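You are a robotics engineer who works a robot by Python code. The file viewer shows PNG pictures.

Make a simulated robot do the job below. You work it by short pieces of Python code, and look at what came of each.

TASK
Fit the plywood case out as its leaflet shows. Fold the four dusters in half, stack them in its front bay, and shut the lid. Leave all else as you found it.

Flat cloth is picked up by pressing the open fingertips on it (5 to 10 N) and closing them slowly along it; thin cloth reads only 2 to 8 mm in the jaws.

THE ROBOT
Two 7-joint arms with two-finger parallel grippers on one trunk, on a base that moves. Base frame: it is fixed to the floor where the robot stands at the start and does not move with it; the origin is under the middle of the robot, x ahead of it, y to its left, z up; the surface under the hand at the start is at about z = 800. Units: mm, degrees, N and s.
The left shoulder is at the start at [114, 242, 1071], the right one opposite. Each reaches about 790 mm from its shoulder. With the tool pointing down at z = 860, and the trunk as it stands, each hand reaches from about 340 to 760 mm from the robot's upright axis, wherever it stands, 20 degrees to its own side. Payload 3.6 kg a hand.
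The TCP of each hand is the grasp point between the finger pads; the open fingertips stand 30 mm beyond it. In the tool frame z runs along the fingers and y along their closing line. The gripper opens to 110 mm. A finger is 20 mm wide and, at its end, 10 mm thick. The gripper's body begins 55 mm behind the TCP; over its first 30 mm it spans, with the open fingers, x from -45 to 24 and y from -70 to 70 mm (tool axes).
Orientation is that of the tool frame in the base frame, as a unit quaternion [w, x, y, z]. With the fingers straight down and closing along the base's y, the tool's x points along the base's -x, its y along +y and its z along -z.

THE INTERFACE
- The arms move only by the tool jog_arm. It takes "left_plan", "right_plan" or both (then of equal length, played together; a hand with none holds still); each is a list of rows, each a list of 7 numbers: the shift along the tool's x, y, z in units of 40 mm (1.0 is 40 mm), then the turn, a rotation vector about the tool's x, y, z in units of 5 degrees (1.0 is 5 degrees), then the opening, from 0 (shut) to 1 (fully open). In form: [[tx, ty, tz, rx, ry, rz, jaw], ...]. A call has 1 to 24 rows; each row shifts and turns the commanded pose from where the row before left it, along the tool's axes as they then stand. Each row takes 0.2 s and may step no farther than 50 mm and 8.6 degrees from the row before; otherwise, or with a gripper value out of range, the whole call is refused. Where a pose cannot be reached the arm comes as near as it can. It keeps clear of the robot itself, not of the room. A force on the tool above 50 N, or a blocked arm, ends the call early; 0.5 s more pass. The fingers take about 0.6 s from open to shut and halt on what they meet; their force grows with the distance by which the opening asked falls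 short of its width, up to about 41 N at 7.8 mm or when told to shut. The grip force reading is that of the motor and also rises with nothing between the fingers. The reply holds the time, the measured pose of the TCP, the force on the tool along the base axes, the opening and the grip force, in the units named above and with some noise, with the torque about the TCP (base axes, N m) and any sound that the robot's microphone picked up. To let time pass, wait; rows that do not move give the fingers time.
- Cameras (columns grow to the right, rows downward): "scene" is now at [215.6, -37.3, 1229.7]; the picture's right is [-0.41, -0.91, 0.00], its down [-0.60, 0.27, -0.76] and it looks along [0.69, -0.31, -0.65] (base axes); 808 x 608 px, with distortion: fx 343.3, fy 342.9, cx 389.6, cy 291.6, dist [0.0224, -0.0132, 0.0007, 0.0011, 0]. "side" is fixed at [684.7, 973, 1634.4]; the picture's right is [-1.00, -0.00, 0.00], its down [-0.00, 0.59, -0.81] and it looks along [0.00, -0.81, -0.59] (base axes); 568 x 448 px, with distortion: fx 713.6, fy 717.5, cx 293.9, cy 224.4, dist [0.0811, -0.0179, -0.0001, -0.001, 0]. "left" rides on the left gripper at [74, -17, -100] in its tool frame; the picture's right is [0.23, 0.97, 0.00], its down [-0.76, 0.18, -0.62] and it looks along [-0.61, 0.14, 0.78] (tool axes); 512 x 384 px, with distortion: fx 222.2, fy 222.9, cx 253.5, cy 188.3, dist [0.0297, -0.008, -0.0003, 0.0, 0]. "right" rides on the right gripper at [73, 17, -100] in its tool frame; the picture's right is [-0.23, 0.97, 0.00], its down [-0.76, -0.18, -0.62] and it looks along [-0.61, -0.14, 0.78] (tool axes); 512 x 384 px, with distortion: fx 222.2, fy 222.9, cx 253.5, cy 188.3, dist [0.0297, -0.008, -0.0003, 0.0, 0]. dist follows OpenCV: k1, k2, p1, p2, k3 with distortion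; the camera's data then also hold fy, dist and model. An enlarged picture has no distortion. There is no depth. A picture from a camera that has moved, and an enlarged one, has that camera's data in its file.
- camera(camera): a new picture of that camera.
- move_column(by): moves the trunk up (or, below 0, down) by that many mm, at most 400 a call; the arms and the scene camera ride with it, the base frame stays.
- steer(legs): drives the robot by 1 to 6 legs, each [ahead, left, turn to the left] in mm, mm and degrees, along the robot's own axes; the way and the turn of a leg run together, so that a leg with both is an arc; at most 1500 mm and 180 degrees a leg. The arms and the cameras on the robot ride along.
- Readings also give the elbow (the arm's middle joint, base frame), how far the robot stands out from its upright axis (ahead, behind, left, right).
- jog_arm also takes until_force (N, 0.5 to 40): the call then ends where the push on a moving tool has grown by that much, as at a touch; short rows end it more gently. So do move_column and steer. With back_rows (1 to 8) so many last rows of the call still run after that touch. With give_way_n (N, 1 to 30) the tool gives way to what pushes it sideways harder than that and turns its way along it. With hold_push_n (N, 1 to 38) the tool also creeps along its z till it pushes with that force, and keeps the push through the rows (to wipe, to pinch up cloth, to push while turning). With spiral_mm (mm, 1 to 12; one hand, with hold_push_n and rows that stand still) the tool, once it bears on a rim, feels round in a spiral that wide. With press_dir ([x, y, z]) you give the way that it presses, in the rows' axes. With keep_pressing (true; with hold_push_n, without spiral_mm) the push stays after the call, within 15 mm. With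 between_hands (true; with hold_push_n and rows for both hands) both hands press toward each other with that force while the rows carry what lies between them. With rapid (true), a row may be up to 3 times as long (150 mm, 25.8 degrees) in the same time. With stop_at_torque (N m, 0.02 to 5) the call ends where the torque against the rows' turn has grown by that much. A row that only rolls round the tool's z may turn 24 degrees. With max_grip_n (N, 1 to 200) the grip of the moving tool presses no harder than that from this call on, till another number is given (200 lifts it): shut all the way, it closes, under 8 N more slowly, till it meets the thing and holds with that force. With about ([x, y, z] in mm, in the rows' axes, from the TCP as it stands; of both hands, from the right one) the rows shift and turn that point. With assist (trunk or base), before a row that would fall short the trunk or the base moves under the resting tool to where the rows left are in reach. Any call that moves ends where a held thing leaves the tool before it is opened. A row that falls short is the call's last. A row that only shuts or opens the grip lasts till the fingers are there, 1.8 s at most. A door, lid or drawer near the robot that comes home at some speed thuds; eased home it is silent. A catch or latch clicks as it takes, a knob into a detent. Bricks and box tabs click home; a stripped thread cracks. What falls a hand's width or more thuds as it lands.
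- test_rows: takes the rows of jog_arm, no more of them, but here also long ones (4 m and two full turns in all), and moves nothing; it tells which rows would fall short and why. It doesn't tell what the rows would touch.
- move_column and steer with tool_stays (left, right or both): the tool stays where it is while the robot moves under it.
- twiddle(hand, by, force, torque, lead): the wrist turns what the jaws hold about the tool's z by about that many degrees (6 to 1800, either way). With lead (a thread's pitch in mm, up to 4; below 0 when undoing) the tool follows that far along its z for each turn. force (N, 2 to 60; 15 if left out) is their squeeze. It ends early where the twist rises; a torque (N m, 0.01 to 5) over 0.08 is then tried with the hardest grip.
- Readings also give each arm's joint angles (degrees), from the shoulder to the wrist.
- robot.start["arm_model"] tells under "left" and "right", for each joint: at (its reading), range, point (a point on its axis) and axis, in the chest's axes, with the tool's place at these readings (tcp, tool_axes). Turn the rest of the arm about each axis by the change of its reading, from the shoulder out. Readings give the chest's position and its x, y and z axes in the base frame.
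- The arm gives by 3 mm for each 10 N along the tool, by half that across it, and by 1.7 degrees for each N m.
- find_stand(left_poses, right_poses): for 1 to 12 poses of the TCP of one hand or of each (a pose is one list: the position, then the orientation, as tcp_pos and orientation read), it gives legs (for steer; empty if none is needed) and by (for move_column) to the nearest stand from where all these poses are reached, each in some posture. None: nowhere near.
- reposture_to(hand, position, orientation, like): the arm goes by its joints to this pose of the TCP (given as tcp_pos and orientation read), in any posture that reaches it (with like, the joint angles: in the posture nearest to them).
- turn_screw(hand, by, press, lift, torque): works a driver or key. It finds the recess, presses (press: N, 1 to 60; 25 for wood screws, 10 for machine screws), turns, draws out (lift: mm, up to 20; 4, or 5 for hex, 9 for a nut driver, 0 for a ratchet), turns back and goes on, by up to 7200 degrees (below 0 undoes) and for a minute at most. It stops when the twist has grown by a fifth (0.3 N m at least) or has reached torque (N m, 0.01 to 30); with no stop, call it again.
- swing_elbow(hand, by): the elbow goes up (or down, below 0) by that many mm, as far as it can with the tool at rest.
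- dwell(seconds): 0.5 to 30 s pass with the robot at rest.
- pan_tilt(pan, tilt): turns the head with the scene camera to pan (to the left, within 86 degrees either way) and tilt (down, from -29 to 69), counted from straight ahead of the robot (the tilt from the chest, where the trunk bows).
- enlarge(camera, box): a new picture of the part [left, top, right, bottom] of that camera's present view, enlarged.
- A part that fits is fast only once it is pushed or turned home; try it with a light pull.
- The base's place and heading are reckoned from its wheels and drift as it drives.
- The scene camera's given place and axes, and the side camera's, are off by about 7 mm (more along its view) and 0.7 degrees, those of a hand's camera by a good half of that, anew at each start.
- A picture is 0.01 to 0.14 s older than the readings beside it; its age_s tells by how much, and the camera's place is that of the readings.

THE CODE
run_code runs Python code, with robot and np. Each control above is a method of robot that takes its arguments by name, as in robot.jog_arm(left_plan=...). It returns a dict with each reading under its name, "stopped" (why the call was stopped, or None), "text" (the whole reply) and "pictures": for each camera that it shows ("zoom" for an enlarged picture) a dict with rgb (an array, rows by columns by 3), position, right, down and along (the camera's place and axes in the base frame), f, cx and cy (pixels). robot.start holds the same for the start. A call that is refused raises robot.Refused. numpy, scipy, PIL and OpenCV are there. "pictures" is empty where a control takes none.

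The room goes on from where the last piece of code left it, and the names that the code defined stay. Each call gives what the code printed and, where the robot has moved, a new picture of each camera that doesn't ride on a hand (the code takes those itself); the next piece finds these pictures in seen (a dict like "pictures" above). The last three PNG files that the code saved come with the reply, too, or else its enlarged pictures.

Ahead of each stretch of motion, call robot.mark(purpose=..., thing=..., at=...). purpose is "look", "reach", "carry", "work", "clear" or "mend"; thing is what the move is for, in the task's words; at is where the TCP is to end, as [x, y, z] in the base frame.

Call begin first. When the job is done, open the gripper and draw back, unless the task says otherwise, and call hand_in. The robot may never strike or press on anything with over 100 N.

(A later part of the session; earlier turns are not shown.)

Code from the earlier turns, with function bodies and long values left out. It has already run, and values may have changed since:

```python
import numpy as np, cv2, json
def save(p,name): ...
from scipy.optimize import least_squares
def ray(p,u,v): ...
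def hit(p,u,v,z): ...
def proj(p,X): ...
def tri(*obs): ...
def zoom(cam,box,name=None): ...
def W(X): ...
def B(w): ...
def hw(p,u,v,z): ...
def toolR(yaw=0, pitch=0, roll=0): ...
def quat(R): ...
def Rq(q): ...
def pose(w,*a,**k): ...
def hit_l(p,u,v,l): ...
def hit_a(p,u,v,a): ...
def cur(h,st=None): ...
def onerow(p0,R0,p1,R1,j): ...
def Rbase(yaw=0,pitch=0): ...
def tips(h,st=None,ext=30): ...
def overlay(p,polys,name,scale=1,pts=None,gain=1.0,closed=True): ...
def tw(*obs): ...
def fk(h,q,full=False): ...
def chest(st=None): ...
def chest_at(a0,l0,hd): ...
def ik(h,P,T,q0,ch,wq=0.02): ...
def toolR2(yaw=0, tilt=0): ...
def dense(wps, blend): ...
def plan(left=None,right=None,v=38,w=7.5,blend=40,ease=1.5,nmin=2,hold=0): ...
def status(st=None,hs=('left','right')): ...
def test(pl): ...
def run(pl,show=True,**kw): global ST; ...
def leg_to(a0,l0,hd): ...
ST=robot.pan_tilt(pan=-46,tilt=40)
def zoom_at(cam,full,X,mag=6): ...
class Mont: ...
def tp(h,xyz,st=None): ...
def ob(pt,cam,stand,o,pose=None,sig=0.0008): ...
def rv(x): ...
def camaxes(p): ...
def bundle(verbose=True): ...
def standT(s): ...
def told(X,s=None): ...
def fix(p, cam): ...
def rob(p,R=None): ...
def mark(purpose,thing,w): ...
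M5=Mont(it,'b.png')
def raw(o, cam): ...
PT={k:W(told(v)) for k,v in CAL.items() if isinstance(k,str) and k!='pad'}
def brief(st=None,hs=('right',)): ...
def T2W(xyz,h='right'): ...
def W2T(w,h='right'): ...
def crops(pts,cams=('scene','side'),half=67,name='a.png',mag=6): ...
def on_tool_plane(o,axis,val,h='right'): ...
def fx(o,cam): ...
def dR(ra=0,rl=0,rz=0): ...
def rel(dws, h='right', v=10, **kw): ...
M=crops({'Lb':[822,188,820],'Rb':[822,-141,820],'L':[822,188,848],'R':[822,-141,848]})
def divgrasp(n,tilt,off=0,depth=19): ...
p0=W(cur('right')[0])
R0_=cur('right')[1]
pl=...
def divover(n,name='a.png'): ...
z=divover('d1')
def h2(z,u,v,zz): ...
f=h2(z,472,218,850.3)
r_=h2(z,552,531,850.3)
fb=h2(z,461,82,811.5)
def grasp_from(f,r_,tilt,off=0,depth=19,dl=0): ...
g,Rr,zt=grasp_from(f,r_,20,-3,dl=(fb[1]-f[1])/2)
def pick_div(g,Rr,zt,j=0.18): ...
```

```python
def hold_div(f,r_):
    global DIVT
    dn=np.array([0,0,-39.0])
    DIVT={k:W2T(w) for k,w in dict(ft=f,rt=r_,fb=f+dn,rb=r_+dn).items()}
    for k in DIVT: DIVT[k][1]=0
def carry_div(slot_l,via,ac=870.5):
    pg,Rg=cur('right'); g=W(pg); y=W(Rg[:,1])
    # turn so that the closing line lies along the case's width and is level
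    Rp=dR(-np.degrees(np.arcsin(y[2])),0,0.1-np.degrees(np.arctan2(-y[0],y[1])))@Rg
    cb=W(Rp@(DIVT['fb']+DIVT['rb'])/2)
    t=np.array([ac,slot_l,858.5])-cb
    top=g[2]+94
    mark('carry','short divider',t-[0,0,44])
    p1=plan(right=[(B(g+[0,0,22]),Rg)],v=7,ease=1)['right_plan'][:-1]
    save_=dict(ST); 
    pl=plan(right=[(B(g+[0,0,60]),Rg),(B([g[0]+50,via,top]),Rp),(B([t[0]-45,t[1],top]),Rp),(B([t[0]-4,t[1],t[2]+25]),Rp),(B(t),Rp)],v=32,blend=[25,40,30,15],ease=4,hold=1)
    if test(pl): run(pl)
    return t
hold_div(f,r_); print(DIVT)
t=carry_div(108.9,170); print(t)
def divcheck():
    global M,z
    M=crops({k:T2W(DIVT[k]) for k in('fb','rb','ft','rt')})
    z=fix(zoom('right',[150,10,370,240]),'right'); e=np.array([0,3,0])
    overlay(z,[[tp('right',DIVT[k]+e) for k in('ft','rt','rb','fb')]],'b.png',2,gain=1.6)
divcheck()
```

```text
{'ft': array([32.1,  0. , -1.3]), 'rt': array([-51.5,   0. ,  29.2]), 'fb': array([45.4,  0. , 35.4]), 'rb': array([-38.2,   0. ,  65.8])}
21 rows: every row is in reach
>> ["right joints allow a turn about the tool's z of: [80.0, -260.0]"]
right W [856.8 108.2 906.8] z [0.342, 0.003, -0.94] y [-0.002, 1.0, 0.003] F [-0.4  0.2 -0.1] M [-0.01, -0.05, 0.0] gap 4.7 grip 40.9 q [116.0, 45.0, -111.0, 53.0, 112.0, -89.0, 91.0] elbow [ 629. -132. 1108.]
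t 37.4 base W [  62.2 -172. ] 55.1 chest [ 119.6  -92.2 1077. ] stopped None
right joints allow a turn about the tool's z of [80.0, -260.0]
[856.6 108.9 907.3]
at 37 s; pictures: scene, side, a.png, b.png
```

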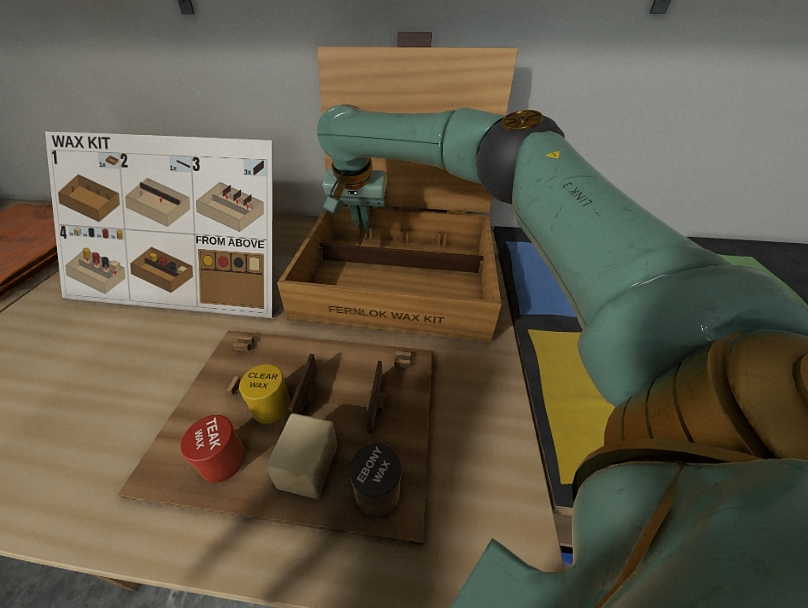

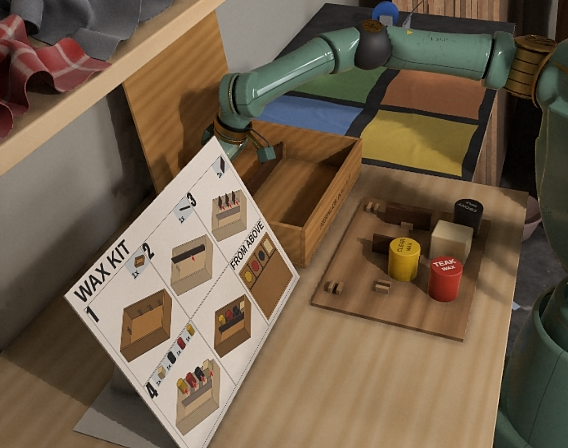

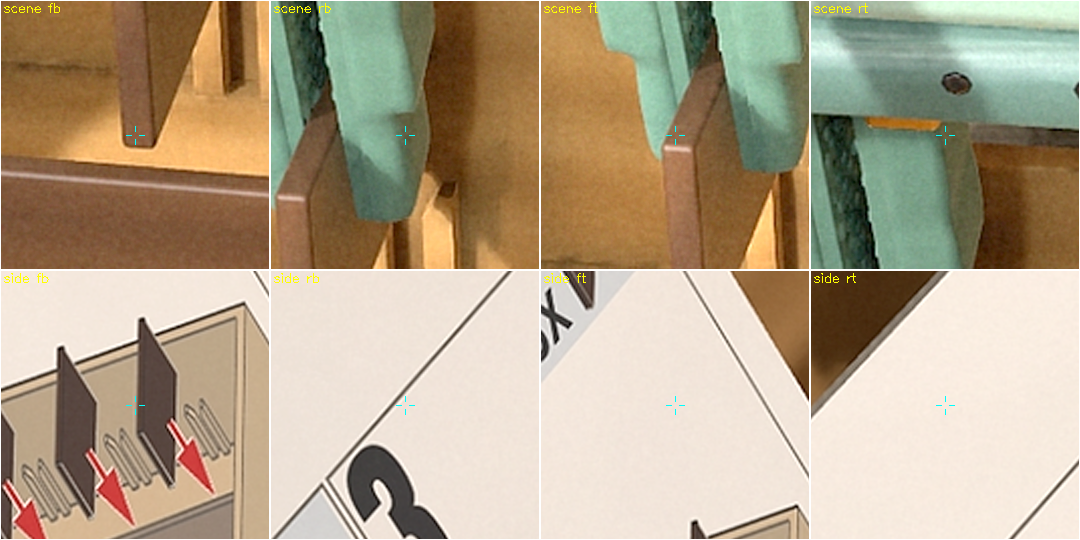

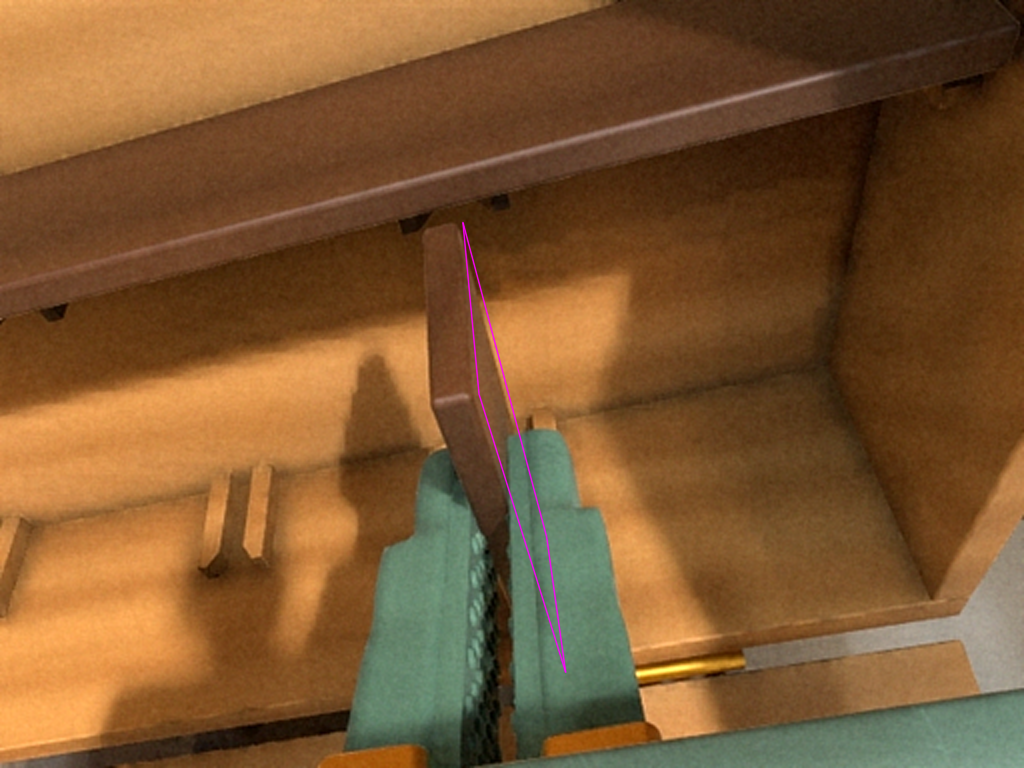

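```python
def o2(z,u,v): return (z,u/2-.25,v/2-.25)
print('rail ribs',h2(z,408,232,848.3),h2(z,503,208,848.3),'rail far edge',h2(z,430,212,852.7),h2(z,700,146,852.7),h2(z,100,290,852.7))
print('rear slot2 tops',h2(z,207,568,848.3),h2(z,258,559,848.3),'feet',h2(z,222,474,814),h2(z,263,465,814),'slot1 left foot',h2(z,543,408,814))
print('rear wall foot',h2(z,700,388,814),h2(z,350,455,814))
fb=on_tool_plane(o2(z,441,225),1,0); ft=on_tool_plane(o2(z,451,401),1,0); print(fb,ft,DIVT['fb'],DIVT['ft'])
print('fb',tw(o2(z,441,225),M(139,148)),'ft',tw(o2(z,451,401),M(679,148)), T2W(DIVT['fb']),T2W(DIVT['ft']),T2W(DIVT['rb']))
print('scene rail far edge',hw(*M(135,166),852.7),'scene fb',hit_a(*M(139,148),826),hit_a(*M(139,148),824))
```

```text
rail ribs [831.5 100.7 848.3] [831.5 117.7 848.3] rail far edge [826.4 106.  852.7] [826.8 150.  852.7] [825.2  46.3 852.7]
rear slot2 tops [913.2  15.9 848.3] [913.7  31.1 848.3] feet [912.9  16.5 814. ] [912.8  30.  814. ] slot1 left foot [914.  115.9 814. ]
rear wall foot [919.2 160.6 814. ] [916.3  56.4 814. ]
[46.6  0.  31.2] [34.2  0.  -6.6] [45.4  0.  35.4] [32.1  0.  -1.3]
fb (array([827.5, 107.7, 854.8]), [0.4, 0.4]) ft (array([828. , 107.4, 894.3]), [0.9, 0.9]) [826.2 108.2 858. ] [826.2 108.1 897. ] [915.2 108.4 858. ]
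scene rail far edge [824.6 108.2 852.7] scene fb [826.  107.6 855.5] [824.  107.1 856.8]
at 37 s; pictures: none, as the robot has not moved
```

```python
def seat_div(da,dl,rz=0,dz=-47):
    p=W(cur('right')[0]); mark('work','short divider',p+[da,dl,dz+3])
    pl=rel([([da,dl,-1],(0,0,rz)),([da,dl,dz],(0,0,rz))],v=4,blend=0,ease=1)
    run(pl,until_force=8)
    print('went',W(cur('right')[0])-p)
seat_div(1.1,1.0)
divcheck()
```

```text
>> ["right joints allow a turn about the tool's z of: [80.0, -260.0]", "stopped in row 13 (right hand): the force on the tool changed by as much as was asked; the commanded pose now lies on the row's line, as far along as the tool got"]
STOPPED stopped in row 13 (right hand): the force on the tool changed by as much as was asked; the commanded pose now lies on the row's line, as far along as the tool got
right W [857.3 109.6 864.5] z [0.344, 0.004, -0.939] y [-0.002, 1.0, 0.003] F [0.7 0.2 2.3] M [-0.02, -0.01, -0.04] gap 4.7 grip 40.5 q [111.0, 44.0, -111.0, 52.0, 109.0, -84.0, 90.0] elbow [ 630. -127. 1087.]
t 40.8 base W [  62.2 -172. ] 55.1 chest [ 119.3  -92.4 1077. ] stopped stopped in row 13 (right hand): the force on the tool changed by as much as was asked; the commanded pose now lies on the row's line, as far along as the tool got
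right joints allow a turn about the tool's z of [80.0, -260.0]
stopped in row 13 (right hand) the force on the tool changed by as much as was asked; the commanded pose now lies on the row's line, as far along as the tool got
went [  0.5   1.5 -42.3]
at 41 s; pictures: scene, side, a.png, b.png
```

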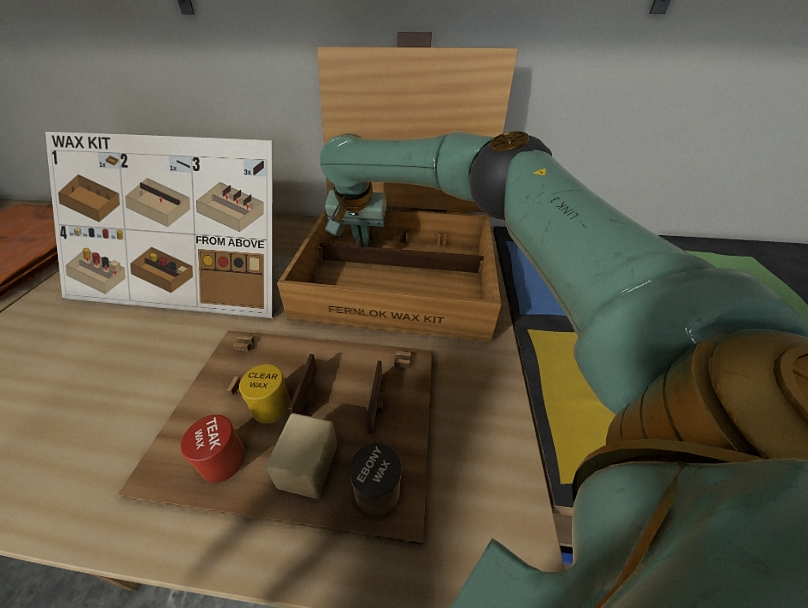

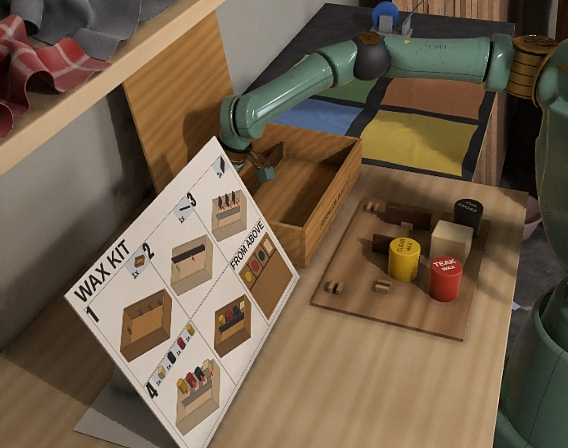

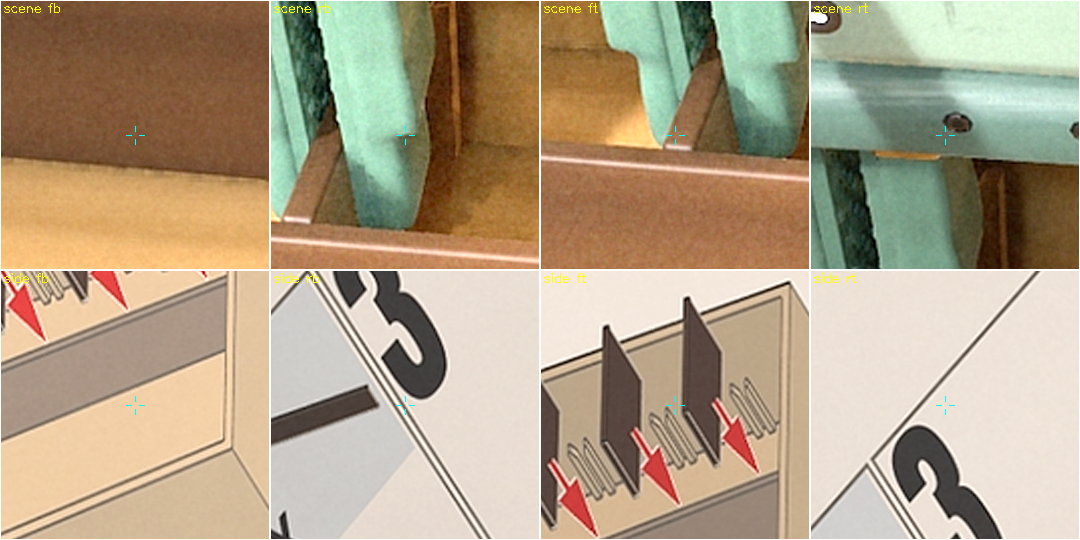

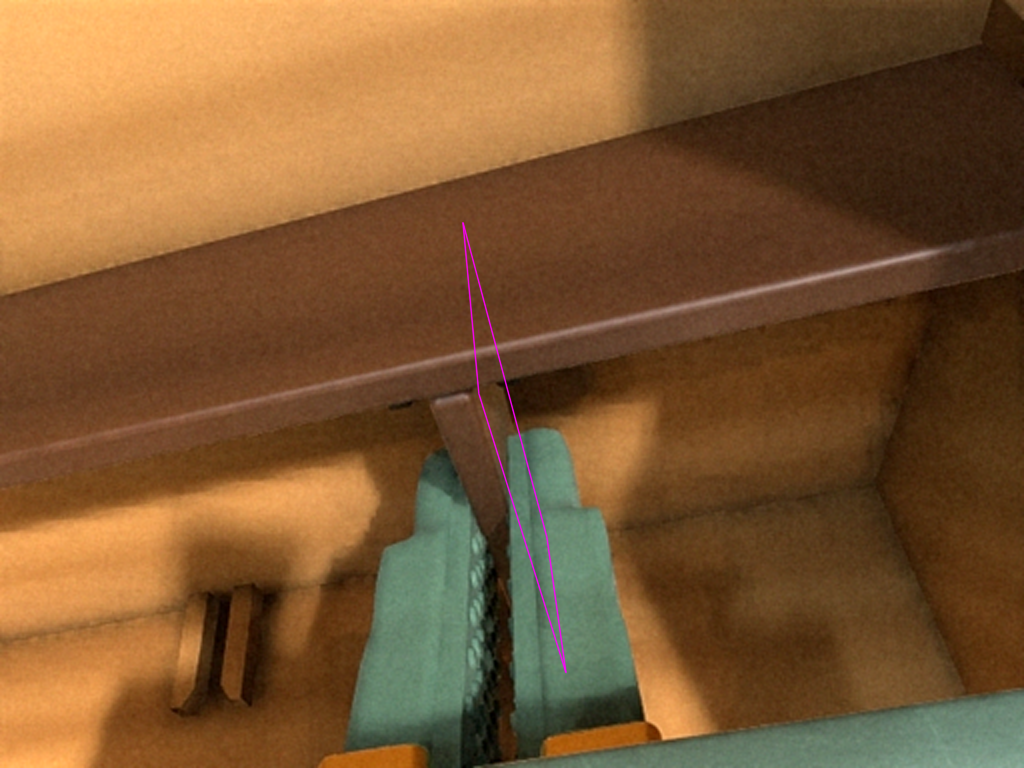

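```python
def rawz(cam,full,box):
    return zoom(cam,box)
Sx=fix(zoom('scene',[165,355,415,525]),'scene'); Dx=fix(zoom('side',[375,190,495,310]),'side')
def circ(c,r,z): return [B([c[0]+r*np.cos(t),c[1]+r*np.sin(t),z]) for t in np.linspace(0,2*np.pi,48)]
overlay(Sx,[],'a.png',1.3,gain=1.5); overlay(Dx,[],'b.png',1.8,gain=1.3)
```

```text
at 41 s; pictures: a.png, b.png
```

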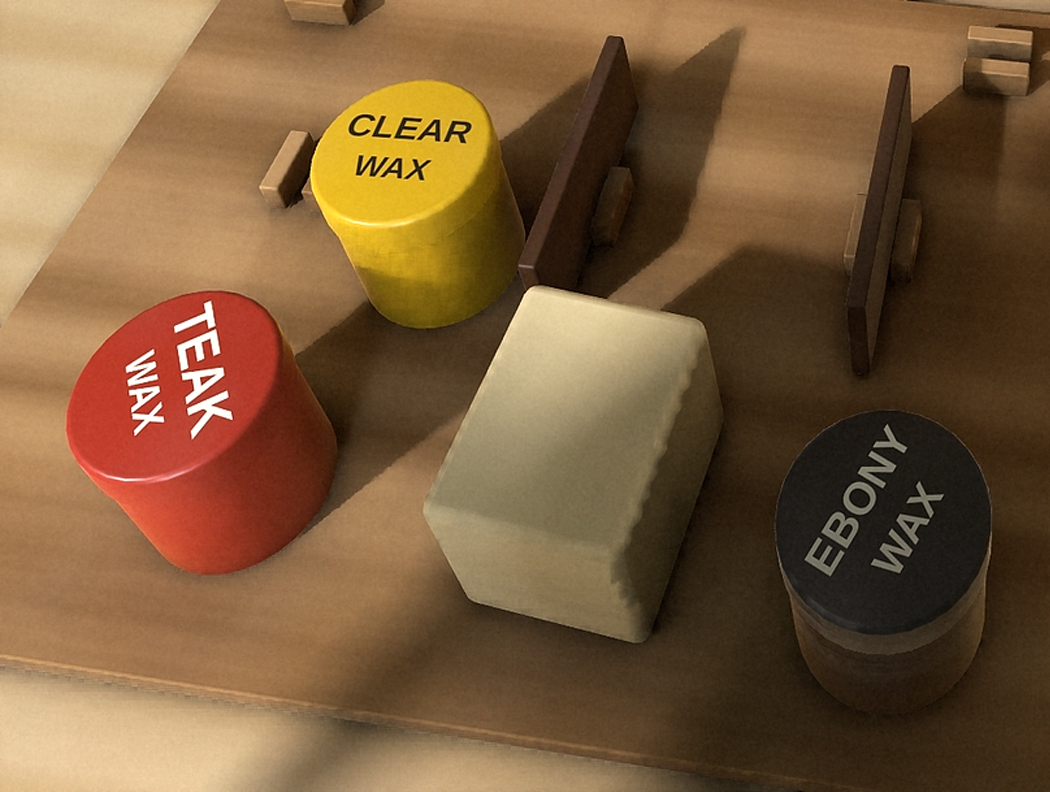

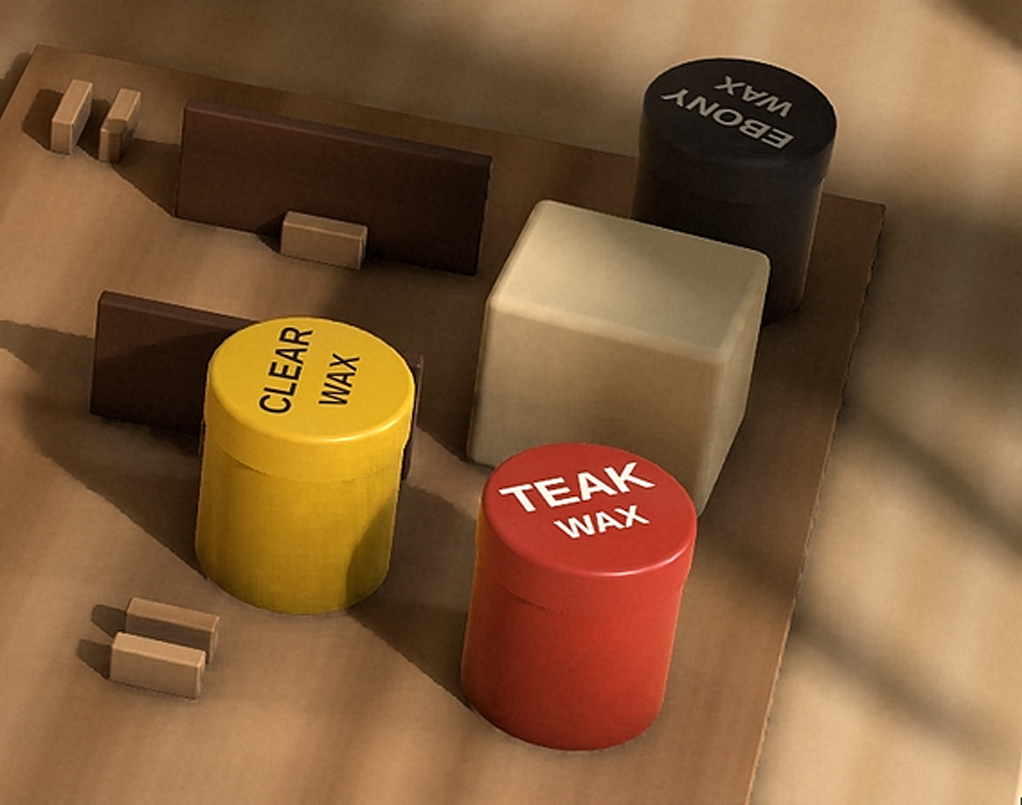

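```python
def fitc(sp,dp):
    def f(x):
        r=[]
        for p,s,pts in((Sx,1.3,sp),(Dx,1.8,dp)):
            for u,v in pts:
                X=W(hit(p,(u+.5)/s-.5,(v+.5)/s-.5,x[2])); r.append(np.hypot(*(X[:2]-x[:2]))-x[3])
        return r
    X=W(hit(Sx,*(np.mean(sp,0)/1.3),870)); s=least_squares(f,[X[0],X[1],870,25]); return s.x.round(1),np.abs(s.fun).max().round(1)
TIN={}
TIN['clear'],e=fitc([(430,80),(311,178),(372,226),(497,135),(355,108),(460,196)],[(310,317),(207,378),(310,443),(416,385),(240,333),(385,425)]); print(TIN['clear'],e)
TIN['teak'],e=fitc([(215,290),(66,425),(130,483),(283,350),(120,328),(240,438)],[(585,443),(482,505),(595,578),(697,515),(515,460),(665,560)]); print(TIN['teak'],e)
TIN['ebony'],e=fitc([(890,409),(776,520),(875,634),(992,515),(810,440),(960,603)],[(735,57),(644,103),(745,165),(837,118),(680,66),(805,155)]); print(TIN['ebony'],e)
for n,a_,b_ in [('RR',(704,320),(545,200)),('FR',(622,553),(772,255)),('RL',(533,285),(488,305)),('FL',(424,508),(722,358))]:
    print(n,tw((Sx,a_[0]/1.3,a_[1]/1.3),(Dx,b_[0]/1.8,b_[1]/1.8)))
print('d2',tw((Sx,615/1.3,37/1.3),(Dx,104/1.8,295/1.8)),tw((Sx,526/1.3,265/1.3),(Dx,422/1.8,358/1.8)))
print('d3',tw((Sx,901/1.3,66/1.3),(Dx,187/1.8,104/1.8)),tw((Sx,855/1.3,306/1.3),(Dx,491/1.8,159/1.8)))
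```

```text
[467.4 154.6 868.6  26.7] 0.9
[388.6 183.  868.8  26.7] 1.4
[383.6  -9.9 869.3  26.9] 0.8
RR (array([427.4,  49.4, 866.9]), [0.8, 0.8])
FR (array([364.9,  52.4, 866.4]), [1.2, 1.2])
RL (array([431.8, 101. , 865.1]), [0.4, 0.4])
FL (array([368.5, 104.7, 866.7]), [0.2, 0.2])
d2 (array([533.9, 113.4, 850.1]), [0.2, 0.2]) (array([445.7, 111.2, 850.5]), [0.2, 0.2])
d3 (array([537. ,  13.8, 849.5]), [0.1, 0.1]) (array([448.1,  11.4, 850.3]), [0.1, 0.1])
at 41 s; pictures: none, as the robot has not moved
```

```python
PT['d2rear']=np.array([534.3,113.7,850.2]); PT['d2front']=np.array([445.7,111.6,850.2])
g,Rr,zt=divgrasp('d2',5,15); print(g)
p0=W(cur('right')[0]); R0_=cur('right')[1]
mark('clear','short divider',p0+[0,0,80])
run({'right_plan':[[0,0,0,0,0,0,0.16]]},show=False)
pl=plan(right=[(B(p0+[-5,0,45]),R0_),(B([810,109,950]),toolR2(1,17)),(B([560,112,950]),Rr,0.16),(B(g+[0,0,47]),Rr,0.16)],v=38,blend=[20,40,30],ease=2,hold=1)
if test(pl):
    mark('reach','short divider',g); run(pl)
z=divover('d2')
M=crops({'rear1':[912,109,850],'front1':[828,109,850]},cams=('scene',),name='b.png')
```

```text
[502.4 112.9 861.1]
>> ['left_mean force: [-0.06, -0.02, -0.02]', 'right_mean force: [-0.2, 0.27, 0.57]', "right joints allow a turn about the tool's z of: [80.0, -260.0]"]
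15 rows: every row is in reach
>> ["right joints allow a turn about the tool's z of: [40.0, -360.0]"]
right W [501.4 113.1 907.9] z [0.089, 0.005, -0.996] y [-0.019, 1.0, 0.003] F [-0.2  0.   0.1] M [0.01, -0.04, -0.01] gap 17.6 grip 0.1 q [130.0, 43.0, -115.0, 117.0, 126.0, -93.0, 152.0] elbow [ 618. -137. 1164.]
t 44.8 base W [  62.2 -172. ] 55.1 chest [ 119.9  -91.9 1075.9] stopped None
right joints allow a turn about the tool's z of [40.0, -360.0]
at 45 s; pictures: scene, side, a.png, b.png
```

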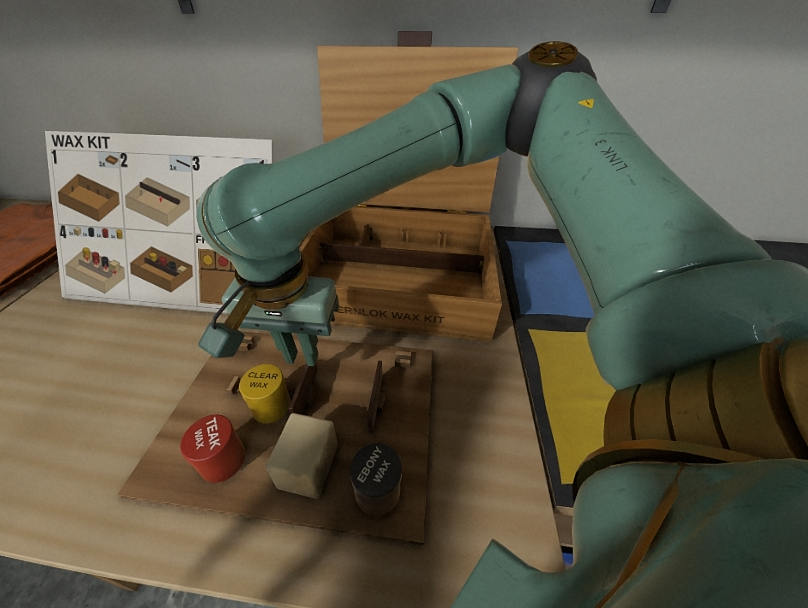

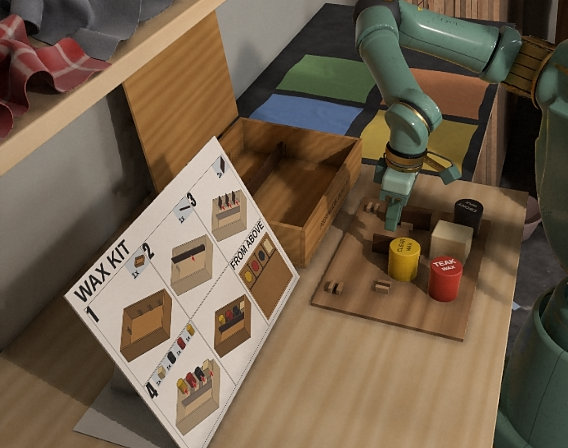

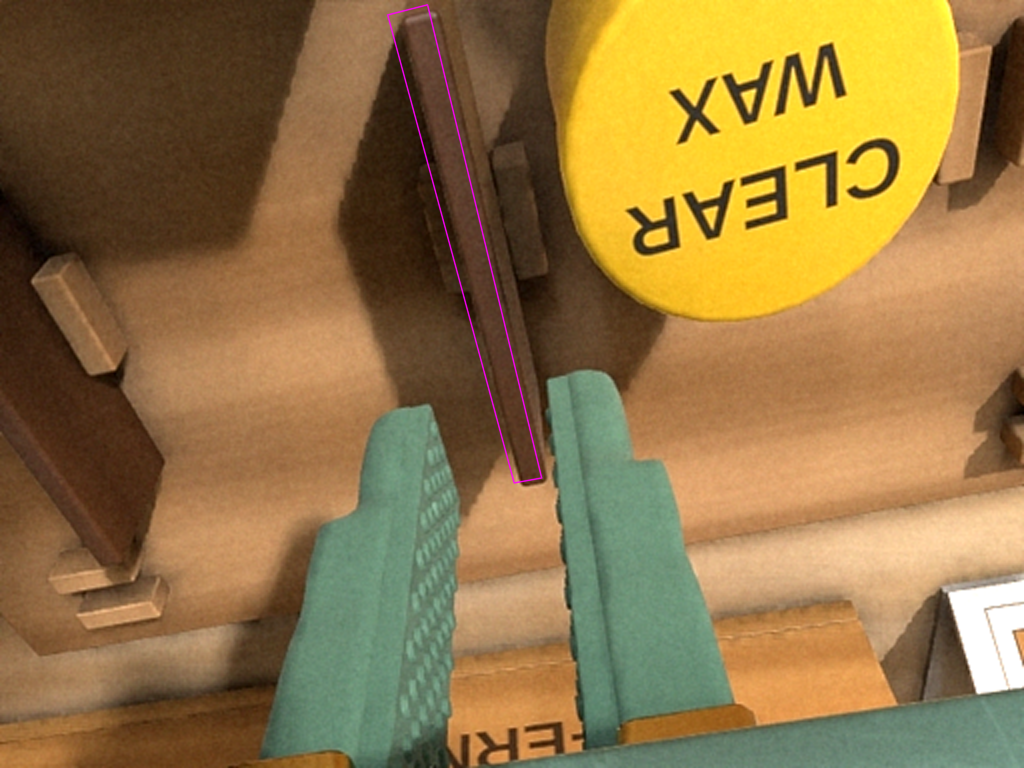

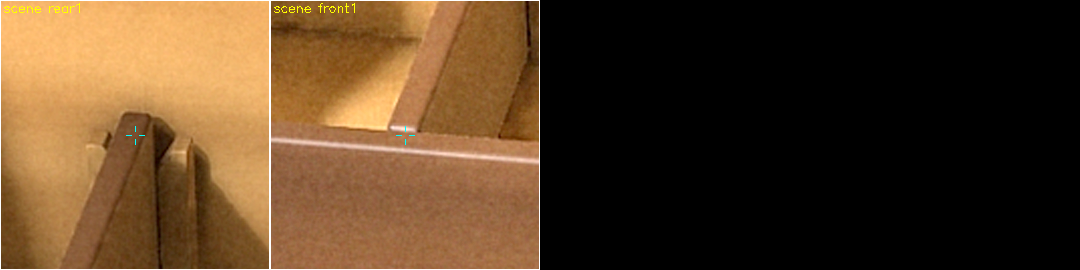

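```python
f=h2(z,421,15,850.3); r_=h2(z,533,485,850.3); print(f,r_)
g,Rr,zt=grasp_from(f,r_,5,15,depth=20,dl=0.1); print(g)
pick_div(g,Rr,zt,0.15)
if 3.5<ST['right_finger_gap']<7 and np.linalg.norm(ST['right_contact_force'])<5:
    hold_div(f,r_); t=carry_div(-61.0,80,871.0); divcheck()
```

```text
[446.8 113.4 850.3] [535.8 114.6 850.3]
yaw 0.7724805553975881
[503.7 114.3 860.2]
>> ['left_mean force: [-0.11, 0.01, -0.01]', 'right_mean force: [-0.27, 0.18, 1.02]', "right joints allow a turn about the tool's z of: [30.0, -360.0]"]
right W [504.  115.3 860.4] z [0.087, 0.001, -0.996] y [-0.019, 1.0, -0.001] F [-0.2  0.2  1.8] M [-0.06, -0.02, 0.0] gap 4.7 grip 41.1 q [124.0, 42.0, -117.0, 116.0, 118.0, -89.0, 152.0] elbow [ 622. -126. 1138.]
t 47.0 base W [  62.2 -172. ] 55.1 chest [ 119.8  -91.9 1075.9] stopped None
left_mean force [-0.11, 0.01, -0.01]
right_mean force [-0.27, 0.18, 1.02]
right joints allow a turn about the tool's z of [30.0, -360.0]
21 rows: every row is in reach
>> ["right joints allow a turn about the tool's z of: [100.0, -250.0]"]
right W [883.6 -62.1 907.2] z [0.086, -0.004, -0.996] y [-0.0, 1.0, -0.004] F [-0.3 -0.1  0.2] M [0.02, -0.03, 0.01] gap 4.7 grip 41.2 q [121.0, 65.0, -112.0, 55.0, 128.0, -102.0, 76.0] elbow [ 639. -241. 1104.]
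t 51.5 base W [  62.2 -172. ] 55.1 chest [ 119.5  -92.3 1076.8] stopped None
right joints allow a turn about the tool's z of [100.0, -250.0]
at 51 s; pictures: scene, side, a.png, b.png
```

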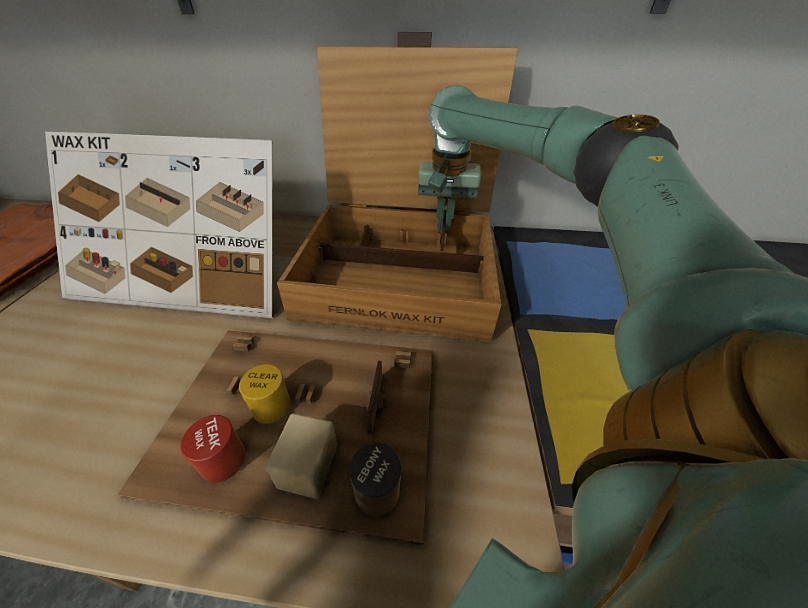

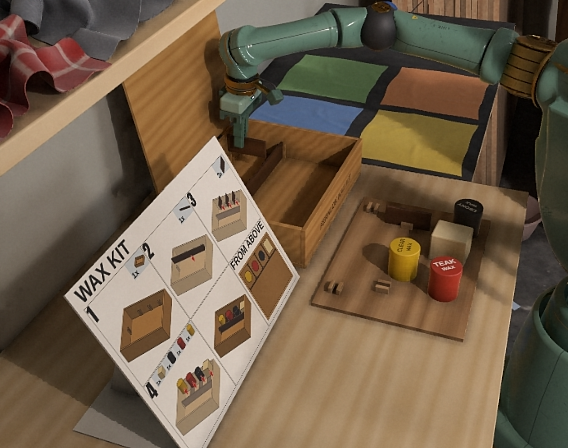

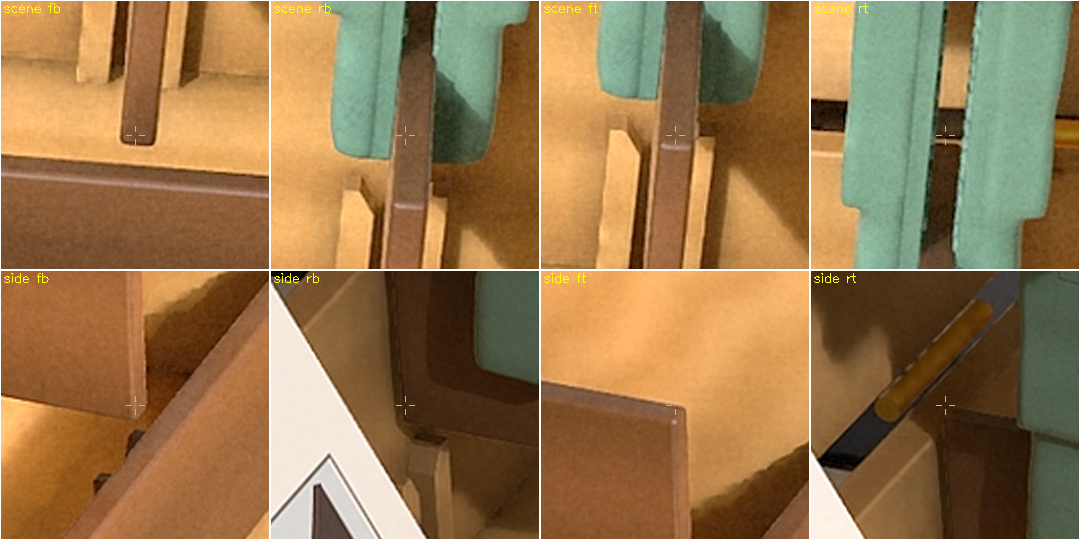

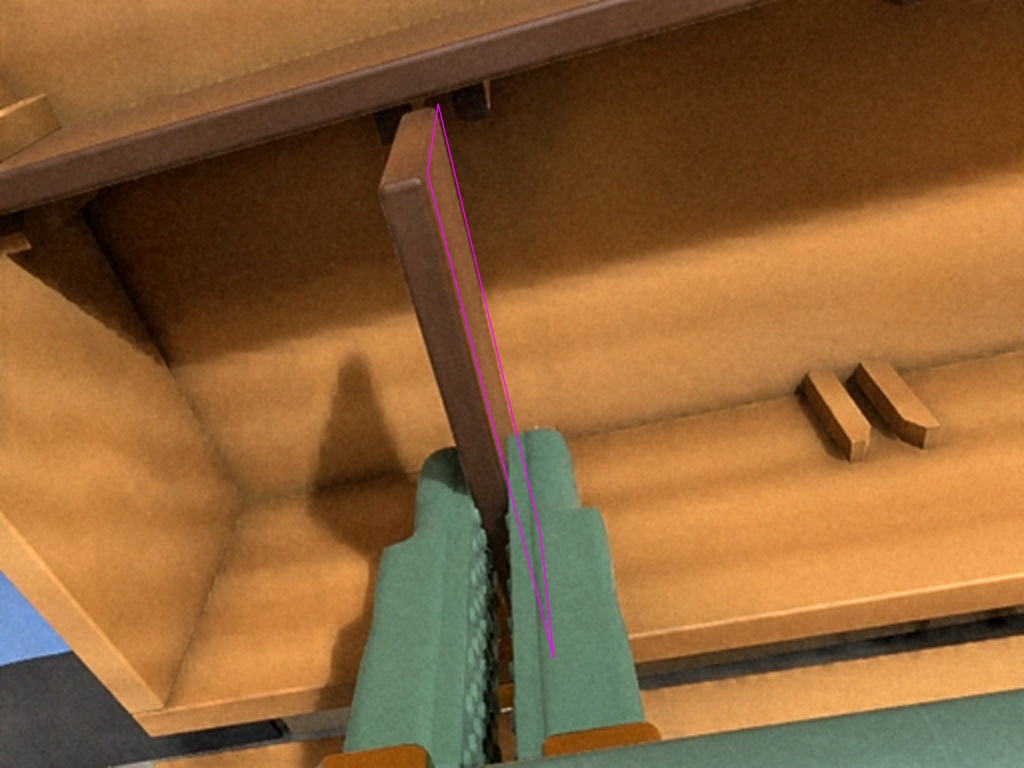

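```python
print('fb',tw(M(137,144),M(141,412)),'ft',tw(M(675,146),M(681,412)),'pred',T2W(DIVT['fb']),T2W(DIVT['ft']),T2W(DIVT['rb']))
print('rb side',hit_l(*M(401,427),-59),'rail ribs side',hw(*M(131,433),848.3),hw(*M(98,477),848.3))
print('hand: rail ribs',h2(z,388,141,848.3),h2(z,482,117,848.3),'rail far',h2(z,300,132,852.7),h2(z,600,50,852.7),'slot2',h2(z,857,458,848.3),h2(z,932,447,848.3))
print('hand fb',h2(z,418,110,856),'ft',h2(z,401,187,895))
```

```text
fb (array([825.5, -62.7, 856.8]), [0.1, 0.1]) ft (array([825.3, -62.3, 895.8]), [0.1, 0.1]) pred [826.3 -62.3 858.2] [826.3 -62.1 897.2] [915.3 -62.3 858.1]
rb side [915. -59. 855.] rail ribs side [830.  -68.4 848.3] [829.5 -52.1 848.3]
hand: rail ribs [831.3 -70.  848.3] [831.5 -53.4 848.3] rail far [825.8 -83.2 852.7] [826.1 -33.  852.7] slot2 [918.3  16.1 848.3] [919.3  32.8 848.3]
hand fb [826.7 -62.8 856. ] ft [827.5 -63.  895. ]
at 51 s; pictures: none, as the robot has not moved
```

```python
seat_div(1.3,1.1)
divcheck()
```

```text
>> ["right joints allow a turn about the tool's z of: [100.0, -250.0]", "stopped in row 13 (right hand): the force on the tool changed by as much as was asked; the commanded pose now lies on the row's line, as far along as the tool got"]
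STOPPED stopped in row 13 (right hand): the force on the tool changed by as much as was asked; the commanded pose now lies on the row's line, as far along as the tool got
right W [885.5 -60.4 864.8] z [0.086, -0.005, -0.996] y [0.002, 1.0, -0.004] F [ 0.4 -0.2  1.8] M [-0.07, -0.13, -0.02] gap 4.7 grip 41.0 q [114.0, 64.0, -111.0, 54.0, 126.0, -94.0, 72.0] elbow [ 641. -236. 1087.]
t 54.8 base W [  62.2 -172. ] 55.1 chest [ 119.3  -92.4 1076.8] stopped stopped in row 13 (right hand): the force on the tool changed by as much as was asked; the commanded pose now lies on the row's line, as far along as the tool got
right joints allow a turn about the tool's z of [100.0, -250.0]
stopped in row 13 (right hand) the force on the tool changed by as much as was asked; the commanded pose now lies on the row's line, as far along as the tool got
went [  1.9   1.7 -42.4]
at 55 s; pictures: scene, side, a.png, b.png
```

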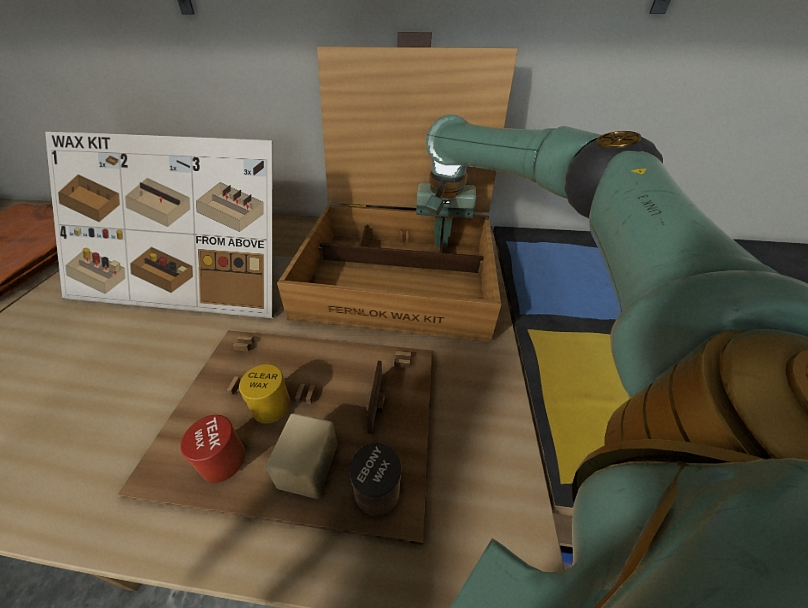

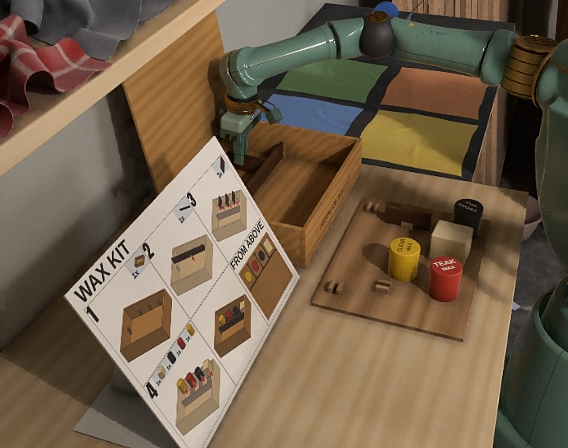

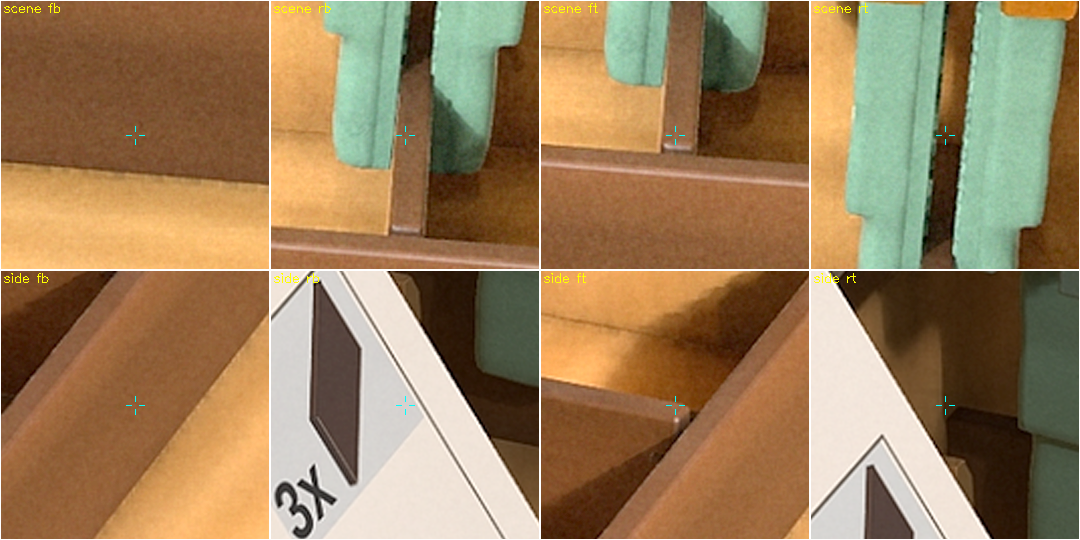

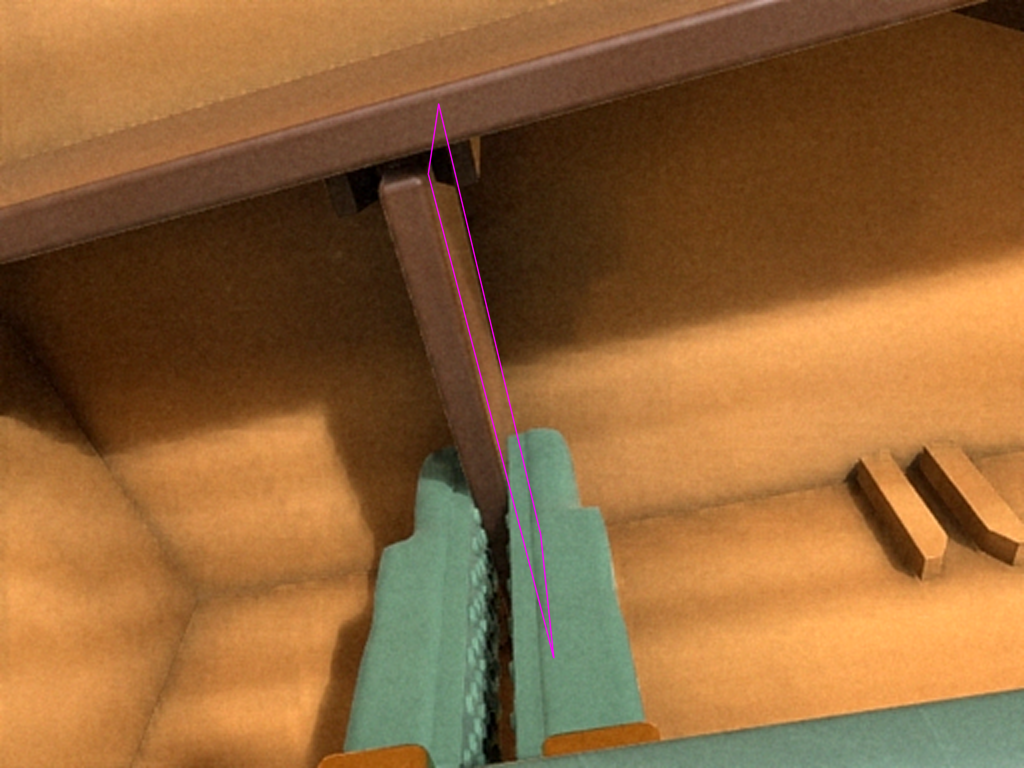

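```python
g,Rr,zt=divgrasp('d3',7,0); print(g)
p0=W(cur('right')[0]); R0_=cur('right')[1]
mark('clear','short divider',p0+[0,0,80])
run({'right_plan':[[0,0,0,0,0,0,0.17]]},show=False)
pl=plan(right=[(B(p0+[-3,0,45]),R0_),(B([820,-45,950]),Rr),(B([550,8,950]),Rr,0.19),(B(g-zt*45),Rr,0.19)],v=38,blend=[20,40,30],ease=2,hold=1)
if test(pl):
    mark('reach','short divider',g); run(pl)
z=divover('d3')
M=crops({'rear3':[912,-61,850],'front3':[828,-61,850]},cams=('scene','side'),name='b.png')
```

```text
[489.1  13.2 860.6]
>> ['left_mean force: [-0.14, 0.04, 0.0]', 'right_mean force: [-0.04, 0.16, 0.41]', "right joints allow a turn about the tool's z of: [100.0, -250.0]"]
16 rows: every row is in reach
>> ["right joints allow a turn about the tool's z of: [10.0, -360.0]"]
right W [482.7  11.7 904.4] z [0.129, 0.005, -0.992] y [-0.022, 1.0, 0.002] F [-0.1  0.3  0. ] M [-0.02, -0.02, 0.0] gap 21.8 grip 0.0 q [132.0, 58.0, -114.0, 140.0, 124.0, -101.0, 164.0] elbow [ 633. -214. 1146.]
t 58.8 base W [  62.2 -172. ] 55.1 chest [ 119.2  -92.5 1077.2] stopped None
right joints allow a turn about the tool's z of [10.0, -360.0]
at 59 s; pictures: scene, side, a.png, b.png
```

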